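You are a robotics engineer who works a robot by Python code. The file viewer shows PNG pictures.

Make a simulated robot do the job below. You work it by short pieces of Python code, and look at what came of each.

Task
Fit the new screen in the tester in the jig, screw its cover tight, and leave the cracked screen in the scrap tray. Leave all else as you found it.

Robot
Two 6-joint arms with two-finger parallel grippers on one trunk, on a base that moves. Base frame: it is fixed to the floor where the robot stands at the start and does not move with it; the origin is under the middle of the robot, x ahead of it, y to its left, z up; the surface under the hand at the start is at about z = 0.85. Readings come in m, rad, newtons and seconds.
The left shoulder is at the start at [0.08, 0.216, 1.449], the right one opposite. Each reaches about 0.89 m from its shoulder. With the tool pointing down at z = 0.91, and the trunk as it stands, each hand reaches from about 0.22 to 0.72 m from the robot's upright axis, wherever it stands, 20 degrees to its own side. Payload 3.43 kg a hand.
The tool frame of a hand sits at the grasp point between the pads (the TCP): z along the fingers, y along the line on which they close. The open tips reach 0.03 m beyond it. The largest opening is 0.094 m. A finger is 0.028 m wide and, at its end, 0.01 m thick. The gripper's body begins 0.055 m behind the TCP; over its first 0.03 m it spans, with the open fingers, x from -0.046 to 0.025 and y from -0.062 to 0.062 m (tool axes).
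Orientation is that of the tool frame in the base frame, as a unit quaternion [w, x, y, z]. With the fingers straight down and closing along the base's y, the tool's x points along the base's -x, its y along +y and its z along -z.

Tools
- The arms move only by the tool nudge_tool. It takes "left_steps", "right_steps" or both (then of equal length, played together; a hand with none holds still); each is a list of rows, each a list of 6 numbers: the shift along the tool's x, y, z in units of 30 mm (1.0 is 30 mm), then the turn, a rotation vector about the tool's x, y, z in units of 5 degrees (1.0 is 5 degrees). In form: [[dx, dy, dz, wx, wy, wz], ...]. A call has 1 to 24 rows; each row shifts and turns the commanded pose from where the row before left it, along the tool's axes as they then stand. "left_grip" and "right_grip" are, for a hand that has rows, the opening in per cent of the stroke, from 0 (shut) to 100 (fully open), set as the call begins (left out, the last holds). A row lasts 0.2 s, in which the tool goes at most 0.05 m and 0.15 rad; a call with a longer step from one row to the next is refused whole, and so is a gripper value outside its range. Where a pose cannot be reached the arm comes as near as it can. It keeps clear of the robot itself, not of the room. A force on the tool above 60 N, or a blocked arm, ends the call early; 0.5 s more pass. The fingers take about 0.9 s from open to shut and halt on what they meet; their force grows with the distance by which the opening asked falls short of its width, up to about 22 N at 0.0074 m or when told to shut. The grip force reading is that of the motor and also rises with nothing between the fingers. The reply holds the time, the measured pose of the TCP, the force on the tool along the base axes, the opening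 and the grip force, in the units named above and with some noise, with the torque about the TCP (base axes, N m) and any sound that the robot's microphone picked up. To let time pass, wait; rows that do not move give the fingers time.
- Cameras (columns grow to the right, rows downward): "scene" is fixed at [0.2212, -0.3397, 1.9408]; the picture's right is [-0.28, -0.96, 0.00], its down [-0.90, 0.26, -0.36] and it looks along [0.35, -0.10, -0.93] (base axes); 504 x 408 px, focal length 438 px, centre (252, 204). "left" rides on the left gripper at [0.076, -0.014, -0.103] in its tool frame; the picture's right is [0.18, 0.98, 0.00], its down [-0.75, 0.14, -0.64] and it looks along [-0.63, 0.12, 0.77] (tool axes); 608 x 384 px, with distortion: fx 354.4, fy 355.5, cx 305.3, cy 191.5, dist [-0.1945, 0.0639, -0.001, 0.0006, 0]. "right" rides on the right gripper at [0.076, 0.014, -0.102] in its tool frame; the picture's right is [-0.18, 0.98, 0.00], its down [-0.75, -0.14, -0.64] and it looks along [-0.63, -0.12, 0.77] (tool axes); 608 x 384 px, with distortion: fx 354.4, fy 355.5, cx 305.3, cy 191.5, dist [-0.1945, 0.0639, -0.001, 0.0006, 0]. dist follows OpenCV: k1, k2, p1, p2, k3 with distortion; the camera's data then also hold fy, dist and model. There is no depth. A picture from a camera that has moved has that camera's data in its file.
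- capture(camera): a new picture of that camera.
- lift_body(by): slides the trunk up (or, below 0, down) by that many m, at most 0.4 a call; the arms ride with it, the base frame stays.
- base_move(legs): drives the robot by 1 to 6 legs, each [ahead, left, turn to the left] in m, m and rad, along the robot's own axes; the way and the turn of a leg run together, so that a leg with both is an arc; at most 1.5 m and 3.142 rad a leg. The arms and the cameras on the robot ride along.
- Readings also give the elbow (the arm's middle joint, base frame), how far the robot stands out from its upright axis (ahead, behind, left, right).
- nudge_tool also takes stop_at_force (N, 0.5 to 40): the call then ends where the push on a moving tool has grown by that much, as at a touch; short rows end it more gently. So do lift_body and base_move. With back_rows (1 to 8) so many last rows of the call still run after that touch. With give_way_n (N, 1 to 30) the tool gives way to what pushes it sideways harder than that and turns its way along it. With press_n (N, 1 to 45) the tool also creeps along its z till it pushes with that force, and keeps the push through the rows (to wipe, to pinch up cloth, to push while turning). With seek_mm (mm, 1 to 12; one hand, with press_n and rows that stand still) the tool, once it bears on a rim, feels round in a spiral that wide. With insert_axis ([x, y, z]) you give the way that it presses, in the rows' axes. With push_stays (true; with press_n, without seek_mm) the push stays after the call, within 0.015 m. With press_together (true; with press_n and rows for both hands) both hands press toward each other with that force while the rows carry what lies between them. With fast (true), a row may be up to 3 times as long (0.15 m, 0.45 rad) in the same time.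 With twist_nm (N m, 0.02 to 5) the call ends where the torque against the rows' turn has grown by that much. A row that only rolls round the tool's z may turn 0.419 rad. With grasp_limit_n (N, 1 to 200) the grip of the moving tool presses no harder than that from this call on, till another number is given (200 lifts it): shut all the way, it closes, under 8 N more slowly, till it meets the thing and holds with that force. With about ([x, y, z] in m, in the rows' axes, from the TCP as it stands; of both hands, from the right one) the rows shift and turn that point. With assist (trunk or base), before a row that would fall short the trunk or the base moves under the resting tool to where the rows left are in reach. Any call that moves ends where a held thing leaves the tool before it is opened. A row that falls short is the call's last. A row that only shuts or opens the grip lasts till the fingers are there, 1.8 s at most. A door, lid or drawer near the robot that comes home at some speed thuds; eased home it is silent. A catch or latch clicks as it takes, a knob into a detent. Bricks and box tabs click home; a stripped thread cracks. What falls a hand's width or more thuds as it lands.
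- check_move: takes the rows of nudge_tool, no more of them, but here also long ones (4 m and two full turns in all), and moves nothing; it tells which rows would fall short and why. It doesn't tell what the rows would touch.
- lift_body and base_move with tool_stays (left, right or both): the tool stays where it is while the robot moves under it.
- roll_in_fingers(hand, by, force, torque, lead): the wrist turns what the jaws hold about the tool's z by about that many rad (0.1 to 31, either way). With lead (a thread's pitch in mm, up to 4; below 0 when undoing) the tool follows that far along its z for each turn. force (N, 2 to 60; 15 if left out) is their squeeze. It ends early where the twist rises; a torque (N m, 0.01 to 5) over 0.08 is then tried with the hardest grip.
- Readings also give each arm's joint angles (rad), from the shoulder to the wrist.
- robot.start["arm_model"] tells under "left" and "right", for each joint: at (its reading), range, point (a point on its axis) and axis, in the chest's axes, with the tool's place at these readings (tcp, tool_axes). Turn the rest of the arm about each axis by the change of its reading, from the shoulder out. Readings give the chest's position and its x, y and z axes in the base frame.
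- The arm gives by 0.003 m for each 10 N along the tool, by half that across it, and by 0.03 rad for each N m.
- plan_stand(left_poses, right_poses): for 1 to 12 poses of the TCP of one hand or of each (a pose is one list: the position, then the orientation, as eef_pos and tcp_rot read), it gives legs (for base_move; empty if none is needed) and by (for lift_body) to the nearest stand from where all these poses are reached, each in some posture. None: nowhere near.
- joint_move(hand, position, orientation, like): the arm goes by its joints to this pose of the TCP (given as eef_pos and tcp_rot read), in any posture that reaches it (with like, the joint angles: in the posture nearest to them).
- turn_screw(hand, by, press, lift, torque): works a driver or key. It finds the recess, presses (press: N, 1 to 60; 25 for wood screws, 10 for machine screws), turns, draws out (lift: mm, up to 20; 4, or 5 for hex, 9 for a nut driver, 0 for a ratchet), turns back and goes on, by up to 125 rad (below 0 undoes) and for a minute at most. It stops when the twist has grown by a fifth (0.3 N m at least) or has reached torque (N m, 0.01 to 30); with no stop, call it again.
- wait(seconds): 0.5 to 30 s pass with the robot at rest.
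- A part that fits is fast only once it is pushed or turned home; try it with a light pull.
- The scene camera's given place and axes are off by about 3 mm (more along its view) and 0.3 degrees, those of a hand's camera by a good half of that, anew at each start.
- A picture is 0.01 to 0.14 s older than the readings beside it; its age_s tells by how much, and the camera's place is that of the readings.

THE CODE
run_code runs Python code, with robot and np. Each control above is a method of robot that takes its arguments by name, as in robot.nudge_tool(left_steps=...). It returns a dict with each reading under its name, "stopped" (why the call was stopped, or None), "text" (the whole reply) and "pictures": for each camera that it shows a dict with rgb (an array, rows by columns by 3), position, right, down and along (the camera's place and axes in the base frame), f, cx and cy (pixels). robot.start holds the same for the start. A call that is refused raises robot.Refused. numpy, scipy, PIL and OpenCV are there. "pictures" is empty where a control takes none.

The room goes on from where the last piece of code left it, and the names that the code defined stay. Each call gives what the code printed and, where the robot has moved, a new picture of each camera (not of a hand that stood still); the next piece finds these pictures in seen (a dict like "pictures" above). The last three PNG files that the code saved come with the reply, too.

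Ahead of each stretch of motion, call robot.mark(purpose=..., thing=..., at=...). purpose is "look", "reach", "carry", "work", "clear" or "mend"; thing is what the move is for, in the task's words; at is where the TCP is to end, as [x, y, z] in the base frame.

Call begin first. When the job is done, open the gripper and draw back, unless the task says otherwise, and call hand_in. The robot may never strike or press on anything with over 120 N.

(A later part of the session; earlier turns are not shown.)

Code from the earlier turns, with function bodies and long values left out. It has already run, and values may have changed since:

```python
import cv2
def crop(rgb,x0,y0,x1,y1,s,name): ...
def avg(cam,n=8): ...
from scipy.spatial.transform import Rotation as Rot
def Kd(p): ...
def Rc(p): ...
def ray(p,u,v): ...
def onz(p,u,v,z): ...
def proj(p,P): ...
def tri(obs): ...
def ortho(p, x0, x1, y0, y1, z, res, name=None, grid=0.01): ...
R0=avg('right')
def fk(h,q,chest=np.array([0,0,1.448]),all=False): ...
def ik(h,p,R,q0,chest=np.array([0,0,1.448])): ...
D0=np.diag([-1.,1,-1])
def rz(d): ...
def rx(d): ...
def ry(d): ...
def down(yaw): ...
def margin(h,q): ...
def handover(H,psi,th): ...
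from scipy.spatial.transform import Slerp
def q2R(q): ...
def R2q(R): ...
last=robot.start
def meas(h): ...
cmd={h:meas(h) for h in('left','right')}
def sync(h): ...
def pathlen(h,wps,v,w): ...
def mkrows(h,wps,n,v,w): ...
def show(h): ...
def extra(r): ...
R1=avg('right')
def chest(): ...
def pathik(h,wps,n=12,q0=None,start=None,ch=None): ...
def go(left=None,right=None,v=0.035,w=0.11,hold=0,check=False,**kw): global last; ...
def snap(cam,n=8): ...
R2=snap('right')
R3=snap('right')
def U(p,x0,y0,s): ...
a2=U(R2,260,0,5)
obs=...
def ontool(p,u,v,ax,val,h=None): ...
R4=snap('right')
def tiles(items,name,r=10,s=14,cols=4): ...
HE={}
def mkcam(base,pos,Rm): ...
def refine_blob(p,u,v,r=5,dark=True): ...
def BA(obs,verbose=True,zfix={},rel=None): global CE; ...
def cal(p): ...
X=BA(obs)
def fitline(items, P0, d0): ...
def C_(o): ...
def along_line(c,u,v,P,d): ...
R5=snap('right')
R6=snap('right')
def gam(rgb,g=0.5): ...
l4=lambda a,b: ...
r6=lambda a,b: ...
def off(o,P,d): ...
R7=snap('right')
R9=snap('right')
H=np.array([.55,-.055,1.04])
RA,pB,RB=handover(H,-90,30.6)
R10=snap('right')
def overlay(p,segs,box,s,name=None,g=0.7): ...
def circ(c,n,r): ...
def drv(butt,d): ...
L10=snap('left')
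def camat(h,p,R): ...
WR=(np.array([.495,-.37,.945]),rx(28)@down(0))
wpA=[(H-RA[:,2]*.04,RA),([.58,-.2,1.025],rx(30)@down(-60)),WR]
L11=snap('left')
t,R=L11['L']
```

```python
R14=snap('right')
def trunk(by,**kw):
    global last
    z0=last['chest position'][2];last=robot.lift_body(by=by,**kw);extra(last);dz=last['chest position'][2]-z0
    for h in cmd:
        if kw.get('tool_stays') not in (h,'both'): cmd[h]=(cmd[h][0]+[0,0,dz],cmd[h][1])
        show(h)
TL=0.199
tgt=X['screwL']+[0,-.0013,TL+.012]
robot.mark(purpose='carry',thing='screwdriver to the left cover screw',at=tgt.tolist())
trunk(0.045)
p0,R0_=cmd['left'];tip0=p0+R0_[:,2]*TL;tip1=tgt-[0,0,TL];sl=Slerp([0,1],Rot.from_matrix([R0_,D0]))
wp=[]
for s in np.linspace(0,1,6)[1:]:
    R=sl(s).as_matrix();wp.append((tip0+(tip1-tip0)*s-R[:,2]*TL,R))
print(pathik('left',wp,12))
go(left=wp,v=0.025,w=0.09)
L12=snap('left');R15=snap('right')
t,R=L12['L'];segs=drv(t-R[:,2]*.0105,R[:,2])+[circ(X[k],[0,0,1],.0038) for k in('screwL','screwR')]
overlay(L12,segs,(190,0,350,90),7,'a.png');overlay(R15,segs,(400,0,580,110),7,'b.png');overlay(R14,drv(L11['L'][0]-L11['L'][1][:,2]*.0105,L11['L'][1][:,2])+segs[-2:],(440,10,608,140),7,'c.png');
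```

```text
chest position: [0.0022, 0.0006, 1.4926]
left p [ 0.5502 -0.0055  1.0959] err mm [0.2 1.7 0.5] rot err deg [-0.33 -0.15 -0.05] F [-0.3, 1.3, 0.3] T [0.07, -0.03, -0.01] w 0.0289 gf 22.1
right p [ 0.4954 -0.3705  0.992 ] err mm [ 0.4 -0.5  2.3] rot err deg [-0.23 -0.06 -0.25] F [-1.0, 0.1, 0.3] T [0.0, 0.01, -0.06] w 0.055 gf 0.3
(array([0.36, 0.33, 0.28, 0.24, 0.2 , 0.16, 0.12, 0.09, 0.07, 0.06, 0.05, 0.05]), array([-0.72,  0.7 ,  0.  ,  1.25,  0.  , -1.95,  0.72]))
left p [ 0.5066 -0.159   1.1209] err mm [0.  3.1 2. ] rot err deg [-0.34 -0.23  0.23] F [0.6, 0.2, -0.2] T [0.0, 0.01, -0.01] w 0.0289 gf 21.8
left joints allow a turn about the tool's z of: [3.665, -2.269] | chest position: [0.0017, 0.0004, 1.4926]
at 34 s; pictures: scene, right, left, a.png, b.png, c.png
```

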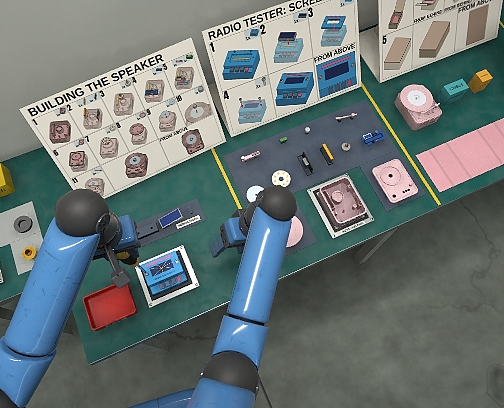

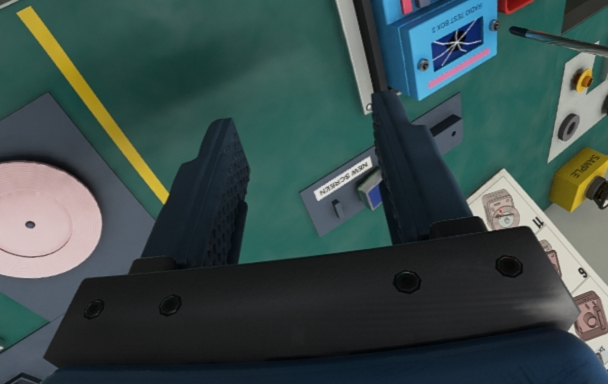

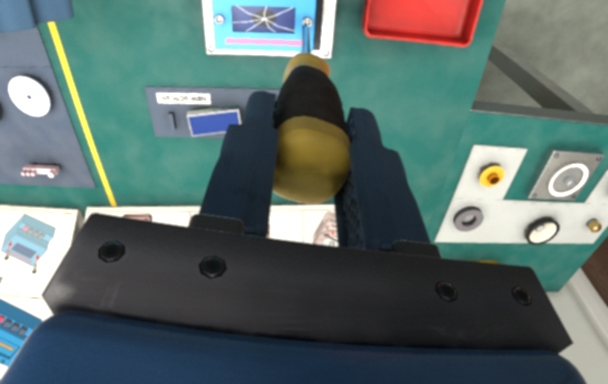

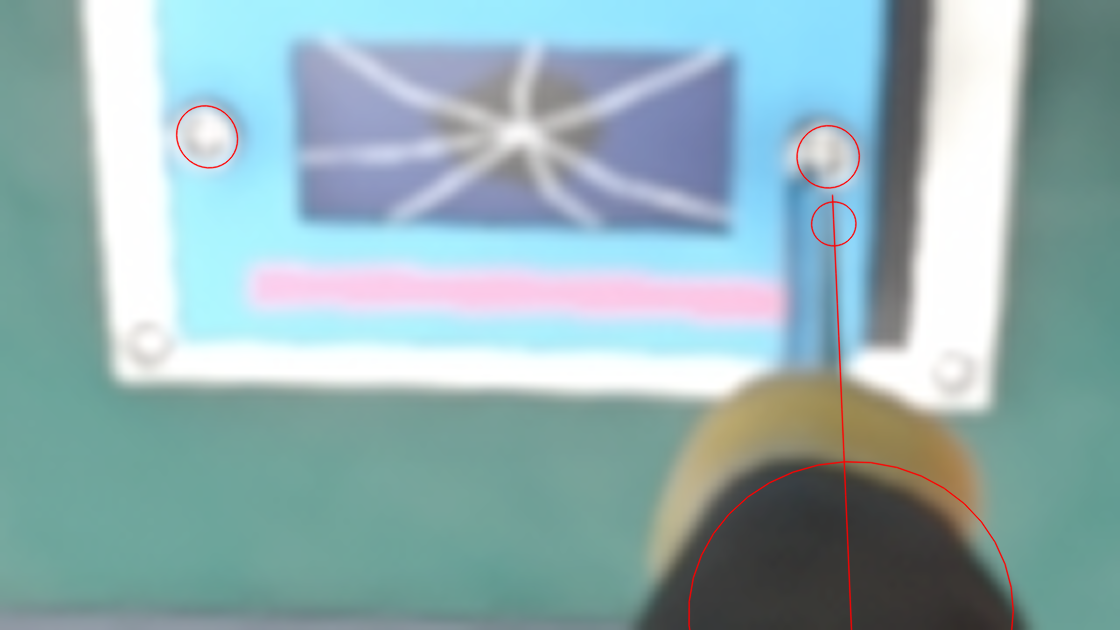

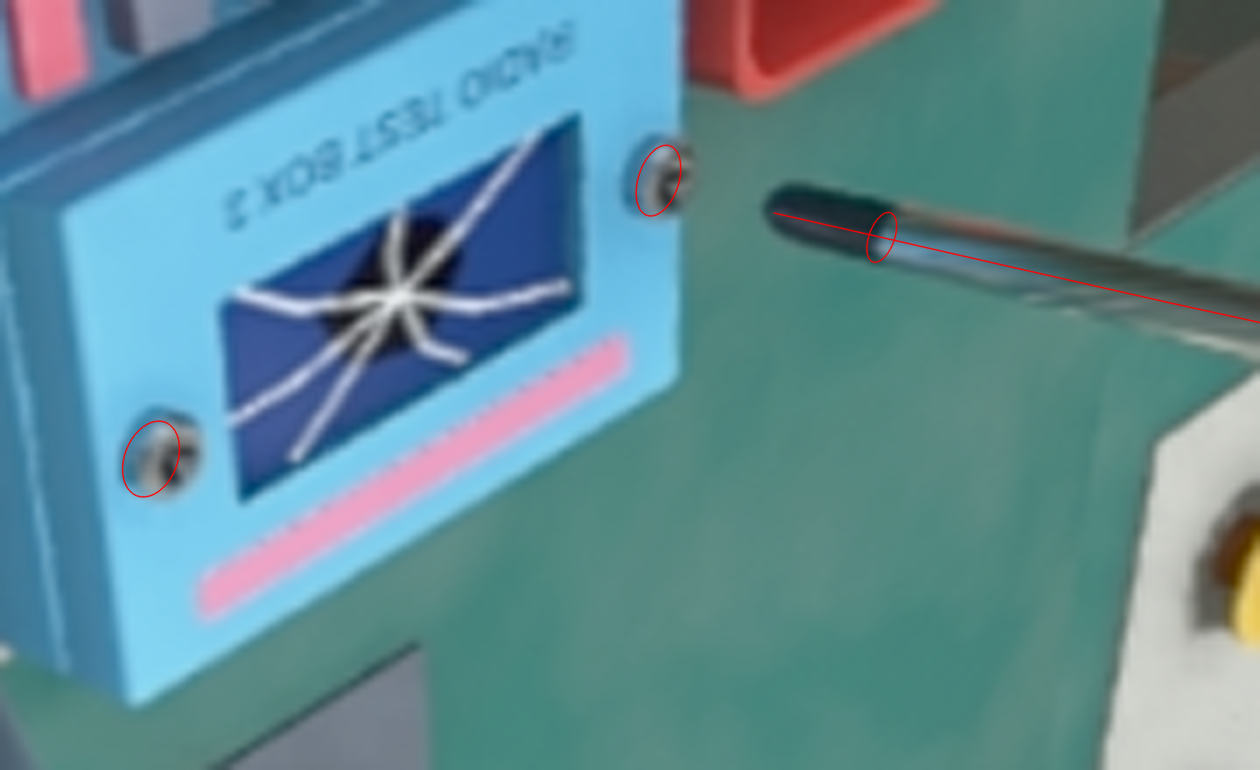

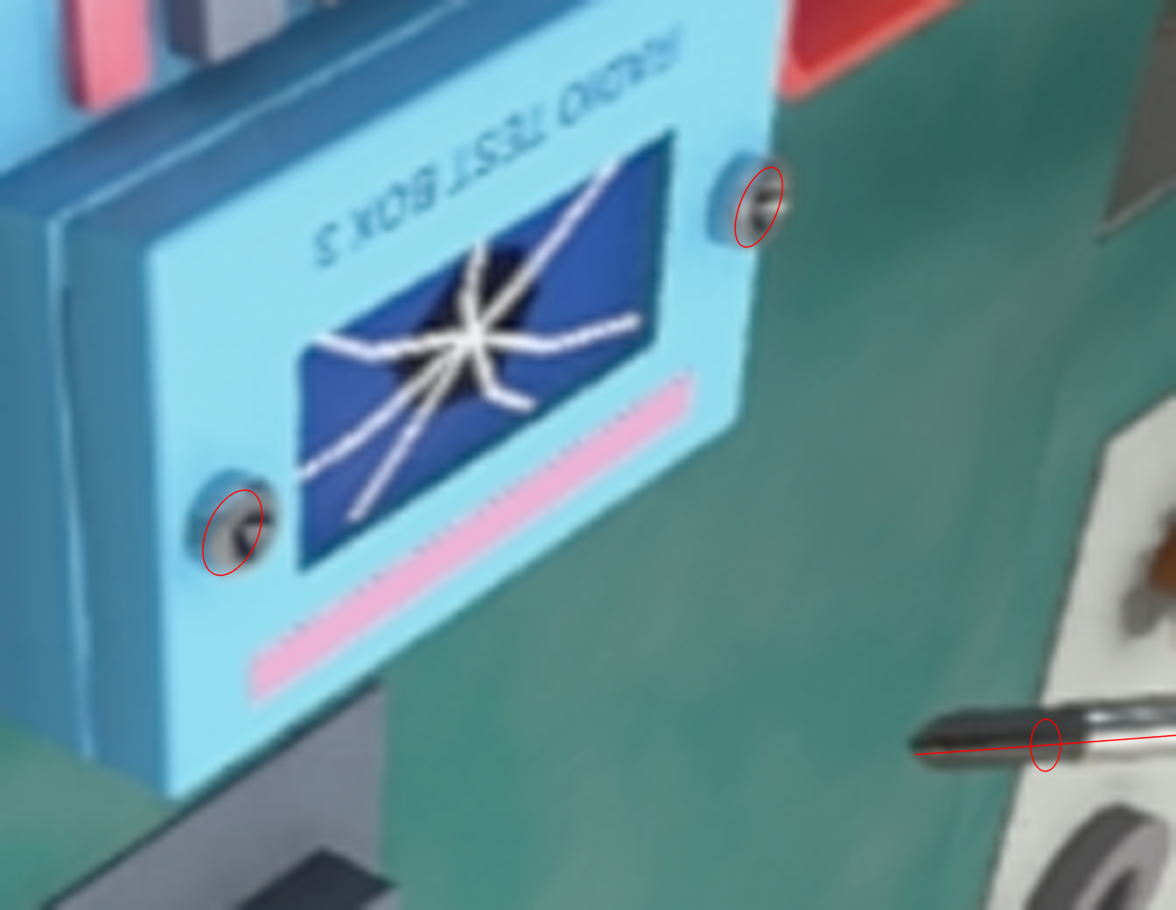

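```python
l12=U(L12,190,0,7);r15=U(R15,400,0,7);r14=U(R14,440,10,7)
add={'screwR':[l12(207,136),r15(174,458),r14(251,535)],'screwL':[l12(820,154),r15(673,179),r14(768,207)],
'winNR':[l12(292,41),r15(219,302),r14(296,354)],'winNL':[l12(739,52),r15(583,111),r14(677,127)],'winFR':[l12(301,220),r15(241,504),r14(300,575)],
'crack':[l12(518,133),r15(400,297),r14(474,338)],'pinkA':[l12(247,262),r15(196,579),r14(247,660)],'pinkB':[l12(250,302),r15(201,624),r14(249,707)],'covFR':[r15(132,709),r14(169,803)]}
for k in add: obs[k]+=add[k]
obs['covNR']=[r15(62,211),r14(152,248),a2(250,298)]
obs['tip1']=[r15(764,207),l12(810,186)]
X=BA(obs)
print('tip-screw',X['tip1']-X['screwL'], 'tip in tool',L12['L'][1].T@(X['tip1']-L12['L'][0]))
```

```text
{'right': array([ 0.0004, -0.0017,  0.004 , -0.0035,  0.0014,  0.0017]), 'left': array([-0.0016,  0.0007,  0.002 , -0.0014, -0.0017, -0.0011]), 'scene': array([ 0.001 , -0.0001, -0.0016, -0.0015, -0.0015,  0.0004])} [0.0137 0.0011]
screwR [ 0.5165 -0.2361  0.9088] [(0.2, -0.3), (-0.0, 0.4), (0.4, 0.4), (-0.6, 0.1), (-0.1, 0.0), (-0.6, -0.7)]
screwL [ 0.506  -0.1609  0.909 ] [(-0.2, 0.2), (-0.1, -0.3), (0.2, 0.2), (0.3, 0.2), (-0.1, -0.2)]
winNR [ 0.5038 -0.2268  0.9053] [(-0.0, 0.2), (0.1, 0.3), (-0.0, -0.4), (-0.4, 0.0), (0.2, -0.4)]
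winNL [ 0.4964 -0.1731  0.9054] [(0.2, -0.1), (-0.0, 0.1), (-0.2, 0.1), (-0.1, -0.2), (0.0, 0.1)]
winFR [ 0.5259 -0.2238  0.9055] [(0.3, -0.1), (-0.1, 0.2), (-0.1, -0.0), (-0.2, -0.1), (-0.0, 0.0)]
covFR [ 0.5445 -0.2386  0.905 ] [(0.1, 0.4), (-0.0, -0.2), (-0.1, -0.3), (-0.1, -0.1), (0.2, 0.2)]
covNL [ 0.478  -0.1584  0.9041] [(0.0, -0.0), (0.0, 0.0)]
crack [ 0.5112 -0.1976  0.9027] [(-0.1, 0.3), (-0.1, 0.1), (0.8, -0.2), (0.1, -0.2), (-0.1, -0.0)]
pinkA [ 0.5326 -0.2299  0.9054] [(-0.1, -0.2), (-0.1, -0.5), (0.2, 0.3), (-0.0, 0.2), (0.2, 0.2)]
pinkB [ 0.5377 -0.2293  0.9056] [(-0.3, -0.1), (0.2, -0.2), (0.0, -0.1), (-0.0, 0.3), (0.1, -0.1), (0.1, 0.3)]
holeR [ 0.6318 -0.1901  0.8654] [(0.0, 0.2), (0.2, -0.1), (-0.1, 0.0), (-0.0, -0.0), (0.1, -0.1), (0.3, -0.1)]
scrNL [ 0.6242 -0.2167  0.8627] [(0.3, -0.0), (-0.1, 0.1), (-0.1, -0.0)]
scrFL [ 0.651  -0.2112  0.8628] [(-0.0, -0.3), (0.0, 0.3)]
blkbot [ 0.6217 -0.2053  0.8526] [(-0.1, 0.1), (0.0, -0.3), (0.1, 0.2)]
blktop [ 0.6217 -0.2053  0.8649] [(-0.1, -0.2), (0.1, 0.2), (0.1, 0.0)]
holeL [ 0.627  -0.1544  0.8654] [(0.1, -0.1), (-0.1, 0.0), (0.1, -0.1), (-0.0, 0.2), (0.2, 0.1)]
matNL [ 0.5917 -0.1321  0.8505] [(-0.1, -0.1), (-0.0, 0.4), (0.0, -0.3), (-0.0, 0.2), (-0.2, 0.3)]
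matFL [ 0.6577 -0.1233  0.8505] [(-0.1, -0.1), (0.1, -0.1), (0.1, 0.1), (-0.5, -0.2), (0.0, -0.3)]
tipb [0.7134 0.0118 0.8571] [(0.0, -0.2), (-0.2, 0.2), (-0.0, 0.0)]
plateFL [ 0.551  -0.1273  0.8558] [(0.1, 0.2), (0.0, -0.2), (0.6, -0.3)]
plateFR [ 0.5685 -0.2564  0.8569] [(-0.0, 0.2), (-0.0, -0.1), (-0.3, 0.2)]
board [ 0.7396 -0.0292  0.8548] [(-0.2, 0.1), (0.3, -0.1), (-0.7, -0.0)]
covNR [ 0.4902 -0.2458  0.9048] [(0.2, -0.0), (-0.1, 0.2), (-0.0, -0.1)]
tip1 [ 0.5065 -0.1621  0.9215] [(0.0, 0.3), (0.1, -0.4)]
tip-screw [ 0.0005 -0.0012  0.0125] tip in tool [ 0.0009 -0.0019  0.1995]
at 34 s; pictures: none, as the robot has not moved
```

```python
tgt=cmd['left'][0]+[-.0004,.001,-.0065]
robot.mark(purpose='work',thing='left cover screw',at=tgt.tolist())
go(left=[(tgt,D0)],v=0.005)
overL=meas('left')
last=robot.turn_screw(hand='left',by=-18.85,press=10,lift=4);print(last['text'])
sync('left');L13=snap('left');R16=snap('right')
t,R=L13['L'];segs=[circ(X[k],[0,0,1],.0038) for k in('screwL','screwR')]
overlay(L13,segs+drv(t-R[:,2]*.0105,R[:,2]),(220,0,400,200),4,'a.png');overlay(R16,segs,(400,0,580,110),7,'b.png');
```

```text
left p [ 0.5065 -0.1583  1.1161] err mm [0.3 2.8 3.7] rot err deg [-0.34 -0.11  0.23] F [0.2, -0.6, -0.6] T [0.02, 0.03, -0.01] w 0.0289 gf 21.7
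left joints allow a turn about the tool's z of: [3.665, -2.269] | chest position: [0.0007, 0.0001, 1.4926]
time_s: 89.7
left_eef_pos: [0.5057, -0.1588, 1.1127]
left_tcp_rot: [0.001, -0.662, 0.75, 0.0]
left_force: [-0.9, -0.3, 0.0]
left_wrist_torque: [0.03, 0.0, -0.02]
left_gripper_width: 0.0288
left_finger_force: 22.2
left_joint angles: [-0.723, 0.681, 0.0, 1.267, -0.002, -1.946, 2.166]
left_elbow: [0.2732, 0.0457, 1.2339]
right_eef_pos: [0.4948, -0.3702, 0.9929]
right_tcp_rot: [0.002, 0.002, 0.971, 0.24]
right_force: [-0.5, -1.1, 0.5]
right_wrist_torque: [0.03, 0.0, 0.01]
right_gripper_width: 0.055
right_finger_force: 0.0
right_joint angles: [0.543, 0.363, 0.0, 1.342, 0.442, -1.934, -0.429]
right_elbow: [0.2188, -0.3, 1.1666]
trunk travel left (down, up): [-0.825, 0.015]
robot x, y, heading: [-0.0011, -0.0002, -0.001]
stands out: [0.559, 0.332, 0.314, 0.528]
chest position: [0.001, -0.0002, 1.4926]
chest axes: [[1.0, 0.0, -0.0005], [0.0, 1.0, 0.0002], [0.0005, -0.0002, 1.0]]
turned: -12.357
at 90 s; pictures: scene, left, a.png, b.png
```

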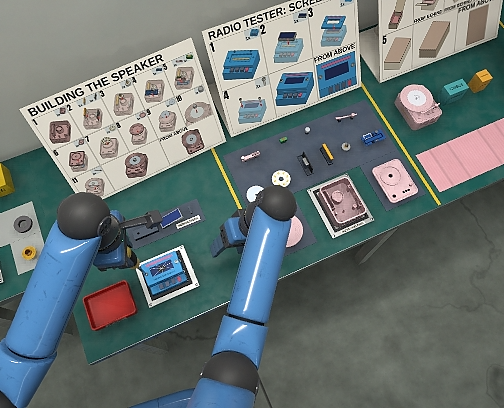

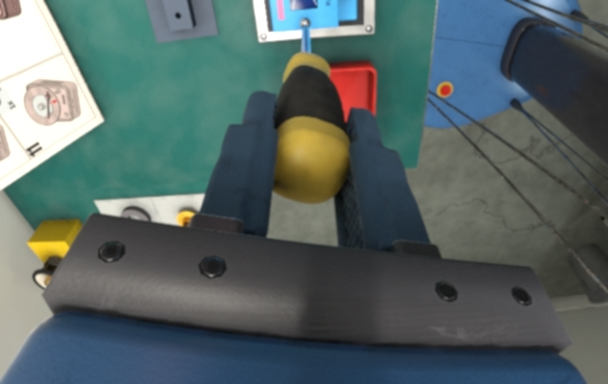

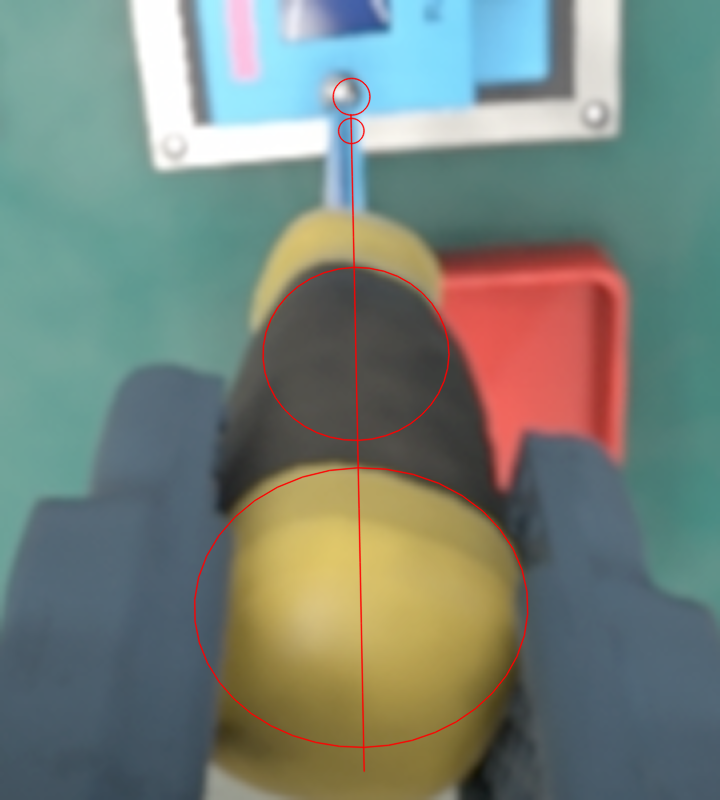

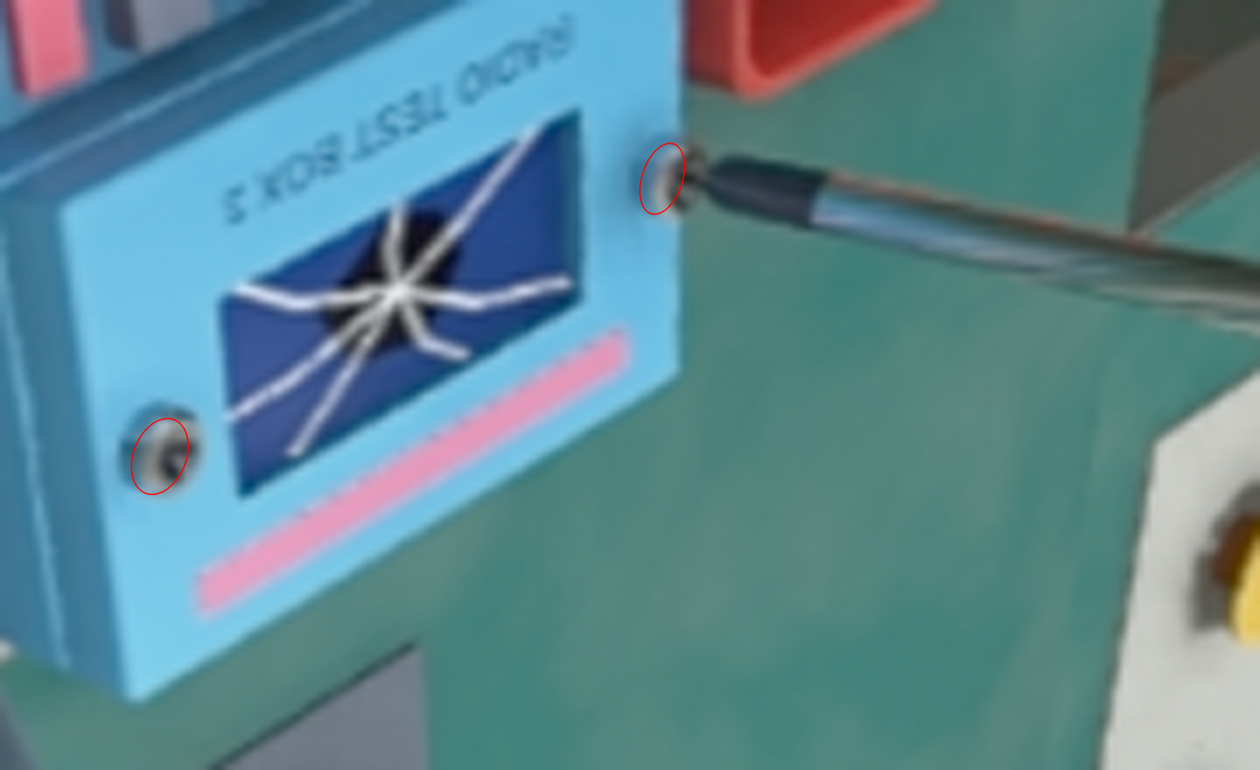

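```python
p0,Rl=cmd['left'];endL=(p0.copy(),Rl.copy())
tgt=p0+[.0105,-.0756,.003]
robot.mark(purpose='carry',thing='screwdriver to the right cover screw',at=tgt.tolist())
go(left=[(p0+[0,0,.012],Rl),(tgt+[0,0,.009],Rl),(tgt,Rl)],v=0.012)
L14=snap('left');R17=snap('right')
segs=[circ(X[k],[0,0,1],.0038) for k in('screwL','screwR')]+[np.linspace(X['screwR'],X['screwR']+[0,0,.06],5)]
overlay(L14,segs,(260,0,350,70),10,'a.png');overlay(R17,segs,(400,0,580,110),7,'b.png');
```

```text
left p [ 0.5158 -0.234   1.1153] err mm [-0.4  0.4 -0.4] rot err deg [0. 0. 0.] F [0.8, -0.3, -0.4] T [-0.05, -0.01, 0.0] w 0.0288 gf 22.0
left joints allow a turn about the tool's z of: [5.236, -0.698] | chest position: [0.0009, 0.0, 1.4926]
at 92 s; pictures: scene, left, a.png, b.png
```

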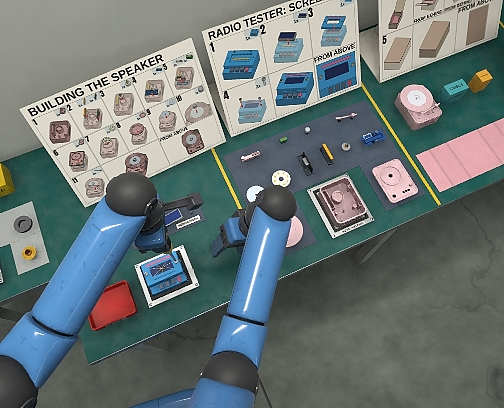

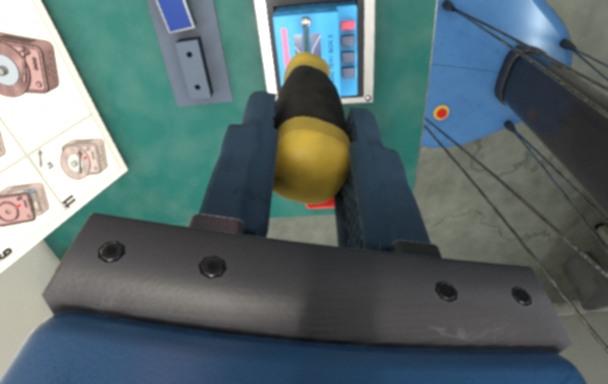

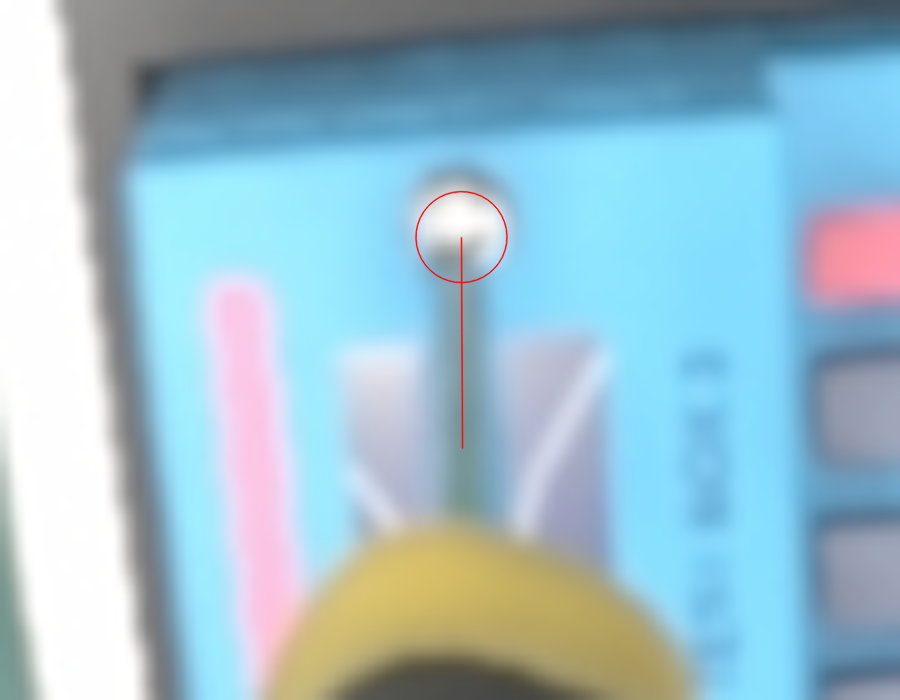

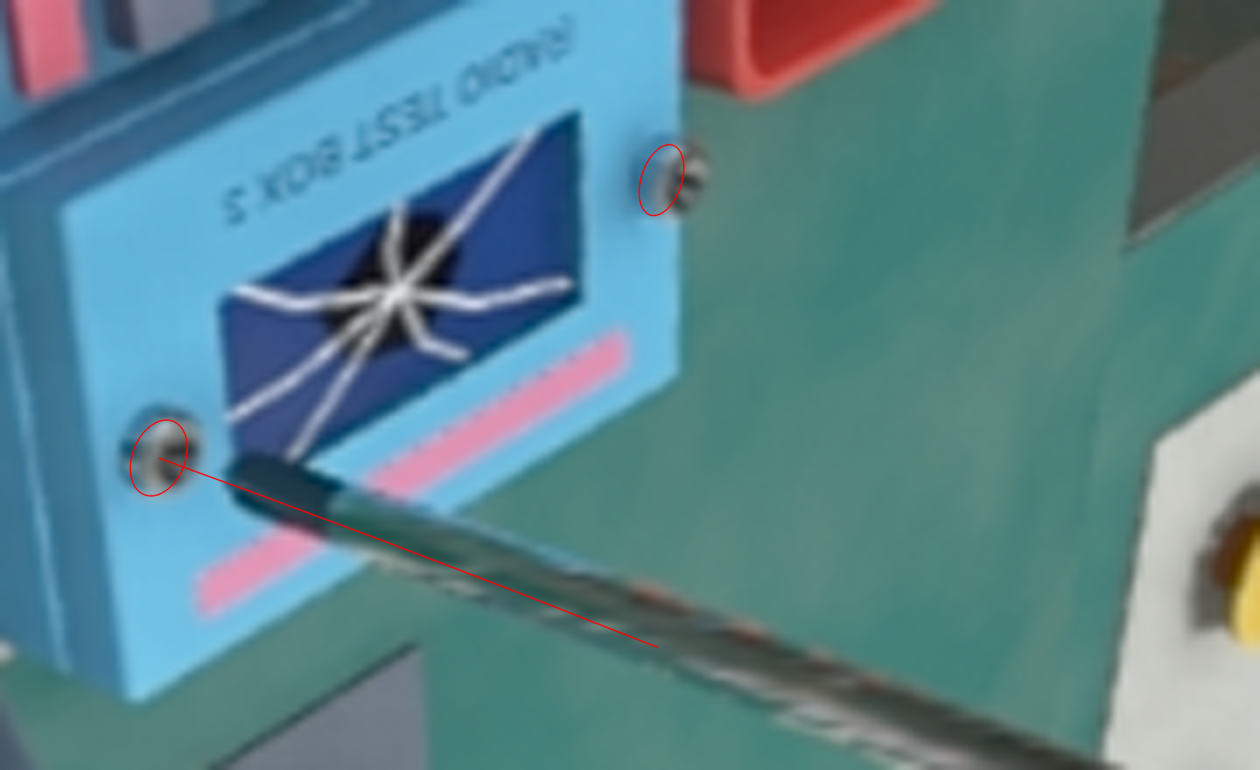

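```python
robot.mark(purpose='work',thing='right cover screw',at=tgt.tolist())
overR=meas('left')
last=robot.turn_screw(hand='left',by=-12.4,press=10,lift=4);extra(last);sync('left');show('left');print(last['time_s'],last['left_joint angles'])
L15=snap('left');R18=snap('right')
overlay(R18,segs,(400,0,580,110),7,'b.png');
```

```text
chest position: [0.0009, -0.0002, 1.4926] | turned: -12.374
left p [ 0.5173 -0.2338  1.1079] err mm [0. 0. 0.] rot err deg [0. 0. 0.] F [0.6, -1.0, -1.1] T [-0.16, -0.01, 0.04] w 0.0288 gf 22.0
149.8 [-0.799, 0.892, 0.0, 0.85, 0.0, -1.733, 0.665]
at 150 s; pictures: scene, left, b.png
```

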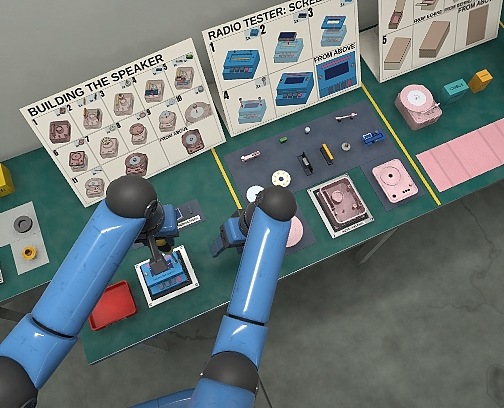

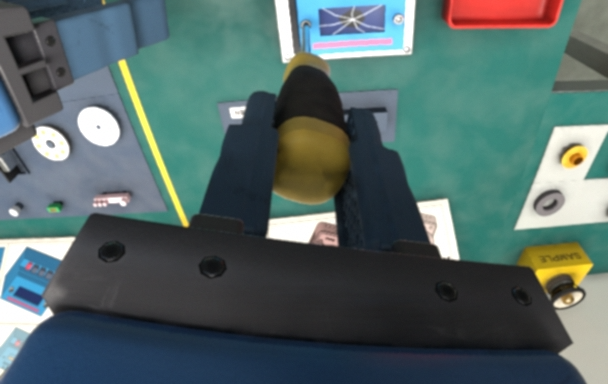

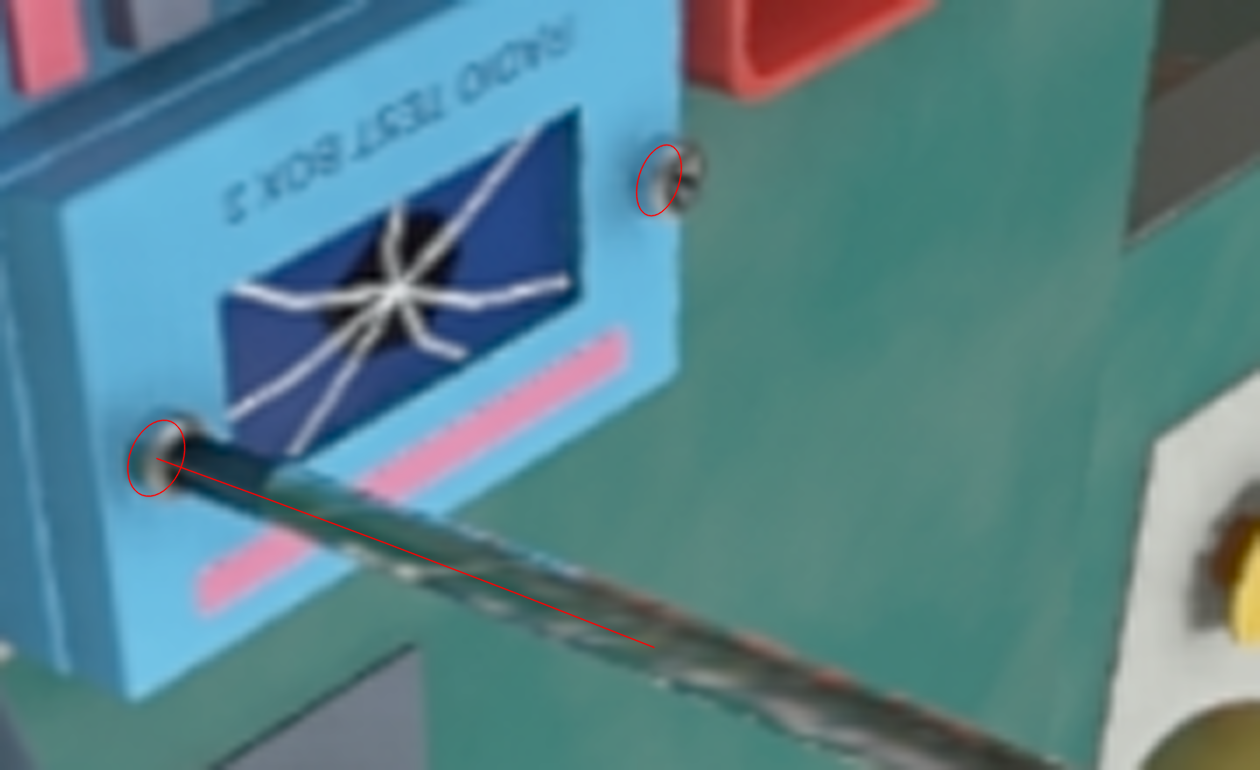

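```python
inR=meas('left')
p0,Rl=cmd['left'];PARK=(np.array([.51,.17,1.05]),rx(-52)@D0)
wl=[(p0+[0,0,.022],Rl),([.54,-.12,1.128],rx(-8)@D0)]
wl2=[([.55,.03,1.11],rx(-35)@D0),(PARK[0]+[0,0,.045],PARK[1])]
print(pathik('left',wl+wl2,20))
```

```text
(array([0.24, 0.19, 0.15, 0.12, 0.1 , 0.08, 0.08, 0.08, 0.1 , 0.11, 0.12, 0.14, 0.15, 0.14, 0.13, 0.11, 0.09, 0.07, 0.05, 0.03]), array([ 0.26,  0.27,  0.  ,  1.63,  0.97, -1.97,  0.11]))
at 150 s; pictures: none, as the robot has not moved
```

```python
robot.mark(purpose='clear',thing='screwdriver',at=(PARK[0]+[0,0,.045]).tolist())
go(left=wl+wl2,v=0.025)
tg=X['screwR']+[0,0,.03+.012]
robot.mark(purpose='reach',thing='right cover screw',at=(X['screwR']+[0,0,.027]).tolist())
go(right=[(tg+[0,0,.0435],down(7.7))],v=0.03,right_grip=22)
R19=snap('right')
trunk(-0.045)
R20=snap('right');L16=snap('left')
segs=[circ(X[k]+[0,0,.0015],[0,0,1],.0038) for k in('screwL','screwR')]
def axis_seg(p,z0=0.0,z1=0.045):
    c=cal(p);h=p['cam'];c0=camat(h,[0,0,0],np.eye(3));R=Rc(c).T@Rc(c0);t=c['position']-R@c0['position']
    return t,R,[np.linspace(t+R[:,2]*z0,t+R[:,2]*z1,5),np.linspace(t+R@[0,-.008,.03],t+R@[0,.008,.03],5)]
overlay(R20,segs+axis_seg(R20)[2],(240,30,380,180),7,'a.png');overlay(L16,segs,(150,0,350,120),6,'b.png');
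```

```text
left p [0.5095 0.1689 1.0957] err mm [-0.5 -1.1  0.7] rot err deg [0.3  0.36 0.21] F [-0.9, -0.3, -1.1] T [0.05, 0.01, -0.03] w 0.0288 gf 22.5
left joints allow a turn about the tool's z of: [3.142, -2.793] | chest position: [0.0007, -0.0003, 1.4926]
right p [ 0.5149 -0.2354  0.9974] err mm [-1.6  0.7  3.1] rot err deg [-0.11 -0.01 -0.13] F [0.0, -0.8, -0.3] T [-0.03, -0.02, 0.0] w 0.0208 gf 0.1
right joints allow a turn about the tool's z of: [3.142, -2.793] | chest position: [0.0008, 0.0005, 1.4926]
chest position: [0.0003, -0.0011, 1.4499]
left p [0.5087 0.1693 1.0529] err mm [-1.3 -0.7  0.6] rot err deg [0.41 0.25 0.26] F [-0.6, -0.1, -1.0] T [0.05, 0.0, -0.02] w 0.0288 gf 21.7
right p [ 0.5155 -0.2361  0.9522] err mm [-1.   0.   0.6] rot err deg [-0.11 -0.01 -0.25] F [0.1, -0.2, 0.4] T [0.0, 0.03, 0.0] w 0.0208 gf 0.0
at 157 s; pictures: scene, right, left, a.png, b.png
```

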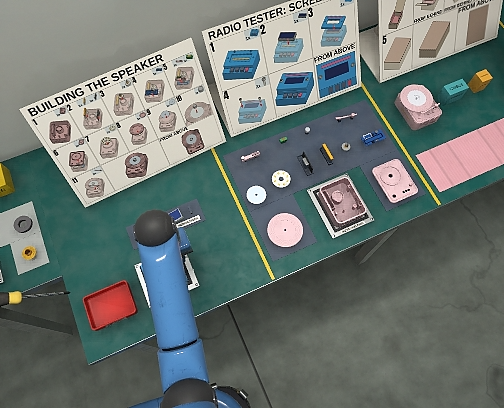

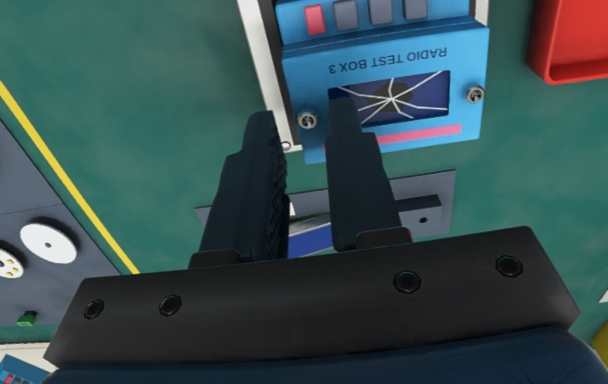

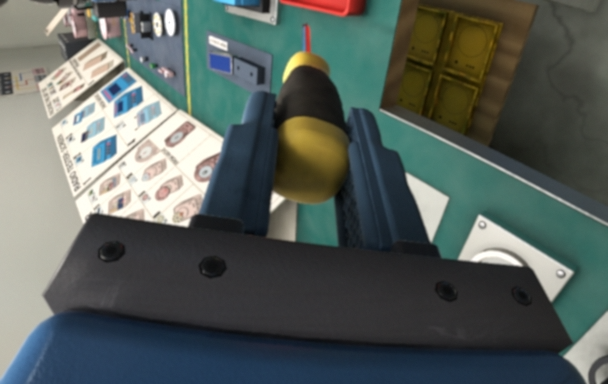

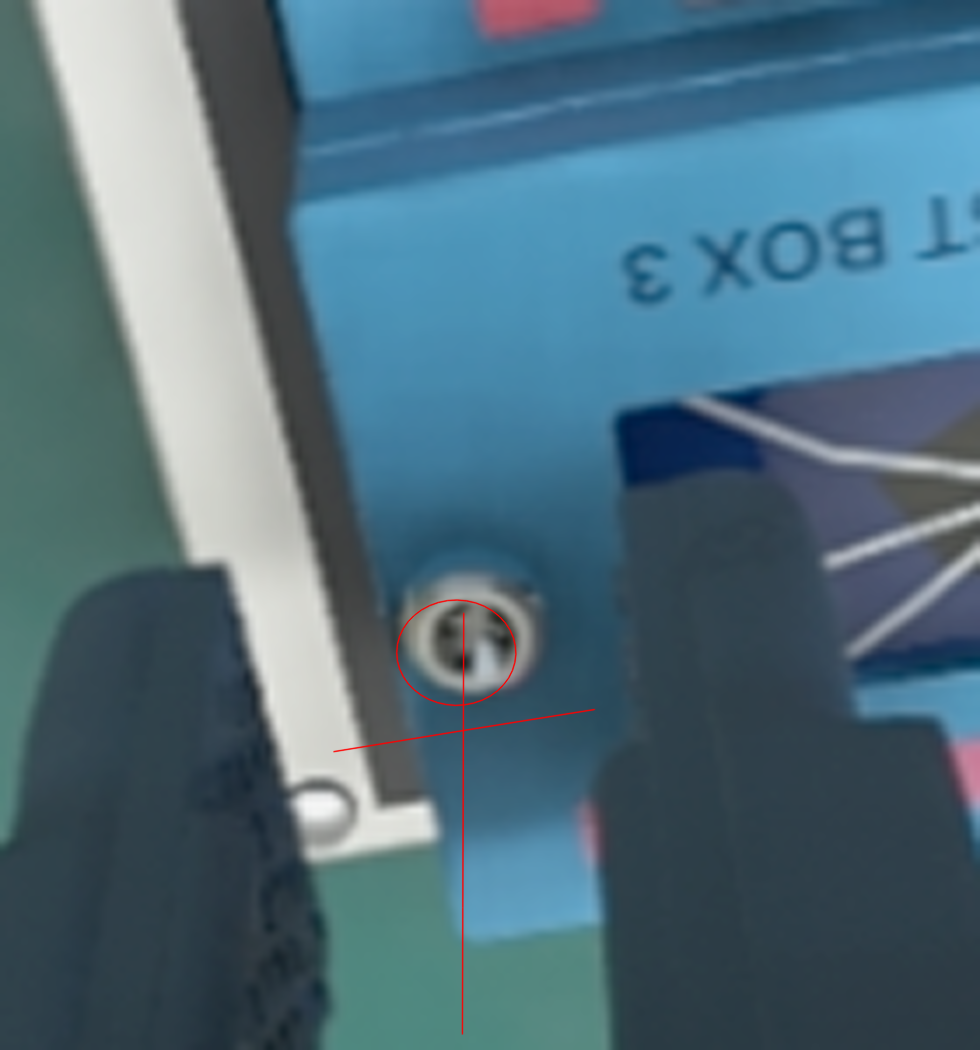

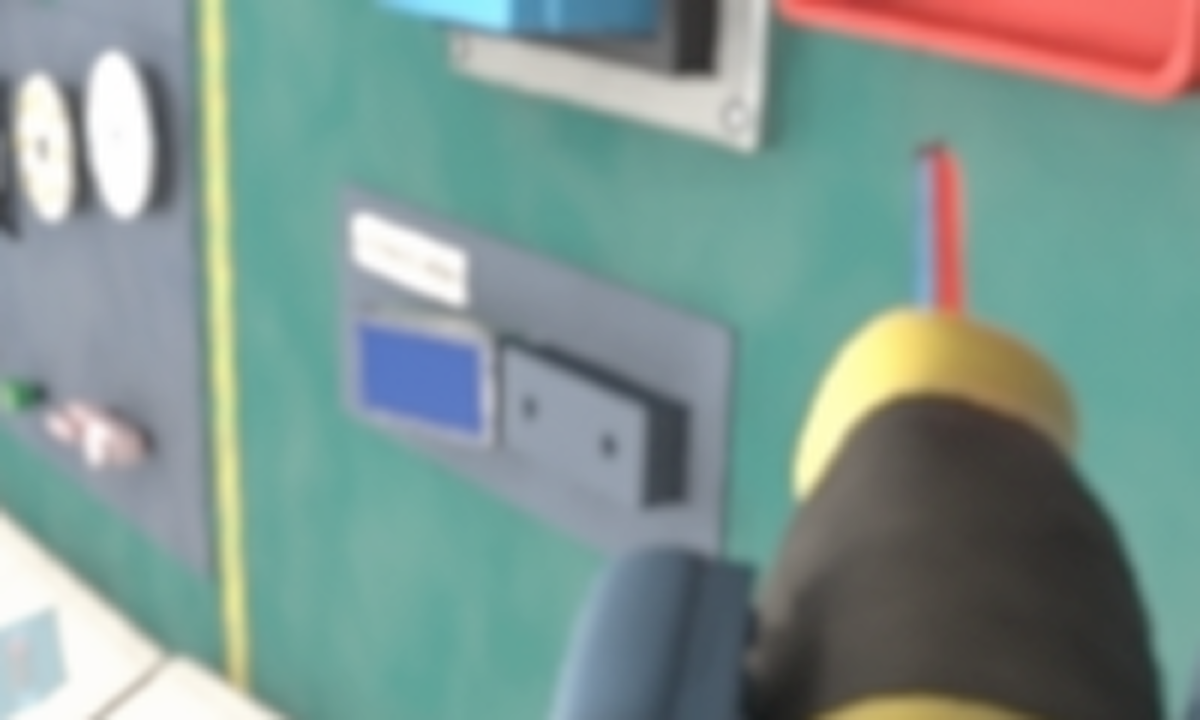

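```python
def patch(c,P,hw,res=0.0001):
    return ortho(c,P[0]-hw,P[0]+hw+0,P[1]-hw,P[1]+hw,P[2],res).astype(np.float32)
def match(P,ref,new,hw=0.005,sr=0.004,res=0.0002,Pn=None):
    Pn=P if Pn is None else Pn
    cr,cn=cal(ref),cal(new);uv=proj(cn,Pn)[0]
    if not(8<uv[0]<600 and 8<uv[1]<376): return None,0
    A=cv2.GaussianBlur(patch(cr,P,hw,res),(0,0),1.2);B=cv2.GaussianBlur(patch(cn,Pn,hw+sr,res),(0,0),1.2)
    m=cv2.matchTemplate(B,A,cv2.TM_CCOEFF_NORMED);i,j=np.unravel_index(m.argmax(),m.shape)
    if not(0<i<m.shape[0]-1 and 0<j<m.shape[1]-1): return None,0
    di=.5*(m[i-1,j]-m[i+1,j])/(m[i-1,j]-2*m[i,j]+m[i+1,j]);dj=.5*(m[i,j-1]-m[i,j+1])/(m[i,j-1]-2*m[i,j]+m[i,j+1])
    Q=Pn+[sr-(i+di)*res,sr-(j+dj)*res,0];return (new,*proj(cn,Q)[0]),float(m.max())
c20=cal(R20);c2=cal(R2);c3=cal(R3)
FE={'t1':(onz(c20,340,68,.905),R20),'t2':(onz(c20,385,60,.905),R20),'t3':(onz(c20,436,53,.905),R20),'pk1':(onz(c2,349,132,.9053),R2),'pk2':(onz(c20,459,129,.9053),R20),'crk':(X['crack'],R20),
'lab1':(onz(c2,257,204,.8515),R2),'lab2':(onz(c2,315,192,.8515),R2),'hR':(X['holeR'],R3),'hL':(X['holeL'],R3)}
VW=dict(R0=R0,R1=R1,R2=R2,R3=R3,R4=R4,R5=R5,R6=R6,R7=R7,R9=R9,R14=R14,R15=R15,R19=R19,R20=R20,L12=L12,L15=L15,L13=L13,L14=L14,L16=L16)
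def addview(n,v,keys=None,th=.88):
    out=[]
    for k,(P,ref) in FE.items():
        if keys and k not in keys: continue
        o,s=match(P,ref,v,hw=.004 if k[0]=='h' else .005)
        if s>th: obs.setdefault(k,[]).append(o);out.append((k,round(s,2)))
    print(n,out)
for k in FE: obs[k]=[]
for n,v in VW.items(): addview(n,v)
tiles([(R20,272,110),(R20,286.6,168),(R20,328.3,99),(R19,272,110),(R19,286.6,165),(R19,328.3,99),(R14,231.5,117),(R14,250,168),(R14,371,93),(R14,374,153),(R10,536,90),(R10,111,106)],'a.png')
crop(gam(R19['rgb'],.7),200,0,500,270,4,'b.png')
```

```text
R0 [('pk1', 0.97), ('hR', 0.99)]
R1 [('pk1', 0.98), ('hR', 0.99)]
R2 [('t1', 0.93), ('t2', 0.94), ('t3', 0.95), ('pk1', 1.0), ('crk', 0.98), ('lab1', 1.0), ('lab2', 1.0), ('hR', 0.99)]
R3 [('t1', 0.88), ('t2', 0.9), ('t3', 0.93), ('pk1', 0.99), ('pk2', 0.96), ('crk', 0.97), ('hR', 1.0), ('hL', 1.0)]
R4 [('hR', 0.99), ('hL', 0.99)]
R5 [('hL', 0.99)]
R6 [('lab2', 0.98), ('hR', 0.99), ('hL', 0.99)]
R7 [('hR', 0.99), ('hL', 0.99)]
R9 [('hR', 0.99), ('hL', 0.99)]
R14 [('pk1', 0.97), ('pk2', 0.97), ('crk', 0.89), ('lab1', 0.96), ('hR', 0.98), ('hL', 0.98)]
R15 [('pk1', 0.98), ('pk2', 0.97), ('crk', 0.9), ('lab1', 0.97), ('lab2', 0.97), ('hL', 0.99)]
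R19 [('t1', 0.96), ('t2', 0.97), ('t3', 0.95), ('pk1', 0.89), ('pk2', 1.0), ('crk', 0.97), ('hL', 0.99)]
R20 [('t1', 1.0), ('t2', 1.0), ('t3', 1.0), ('pk2', 1.0), ('crk', 1.0), ('hL', 0.99)]
L12 [('pk1', 0.94), ('lab2', 0.94)]
L15 [('pk2', 0.96)]
L13 [('pk2', 0.97), ('hL', 0.98)]
L14 [('pk1', 0.96), ('hR', 0.98), ('hL', 0.98)]
L16 [('hR', 0.91), ('hL', 0.93)]
at 157 s; pictures: a.png, b.png
```

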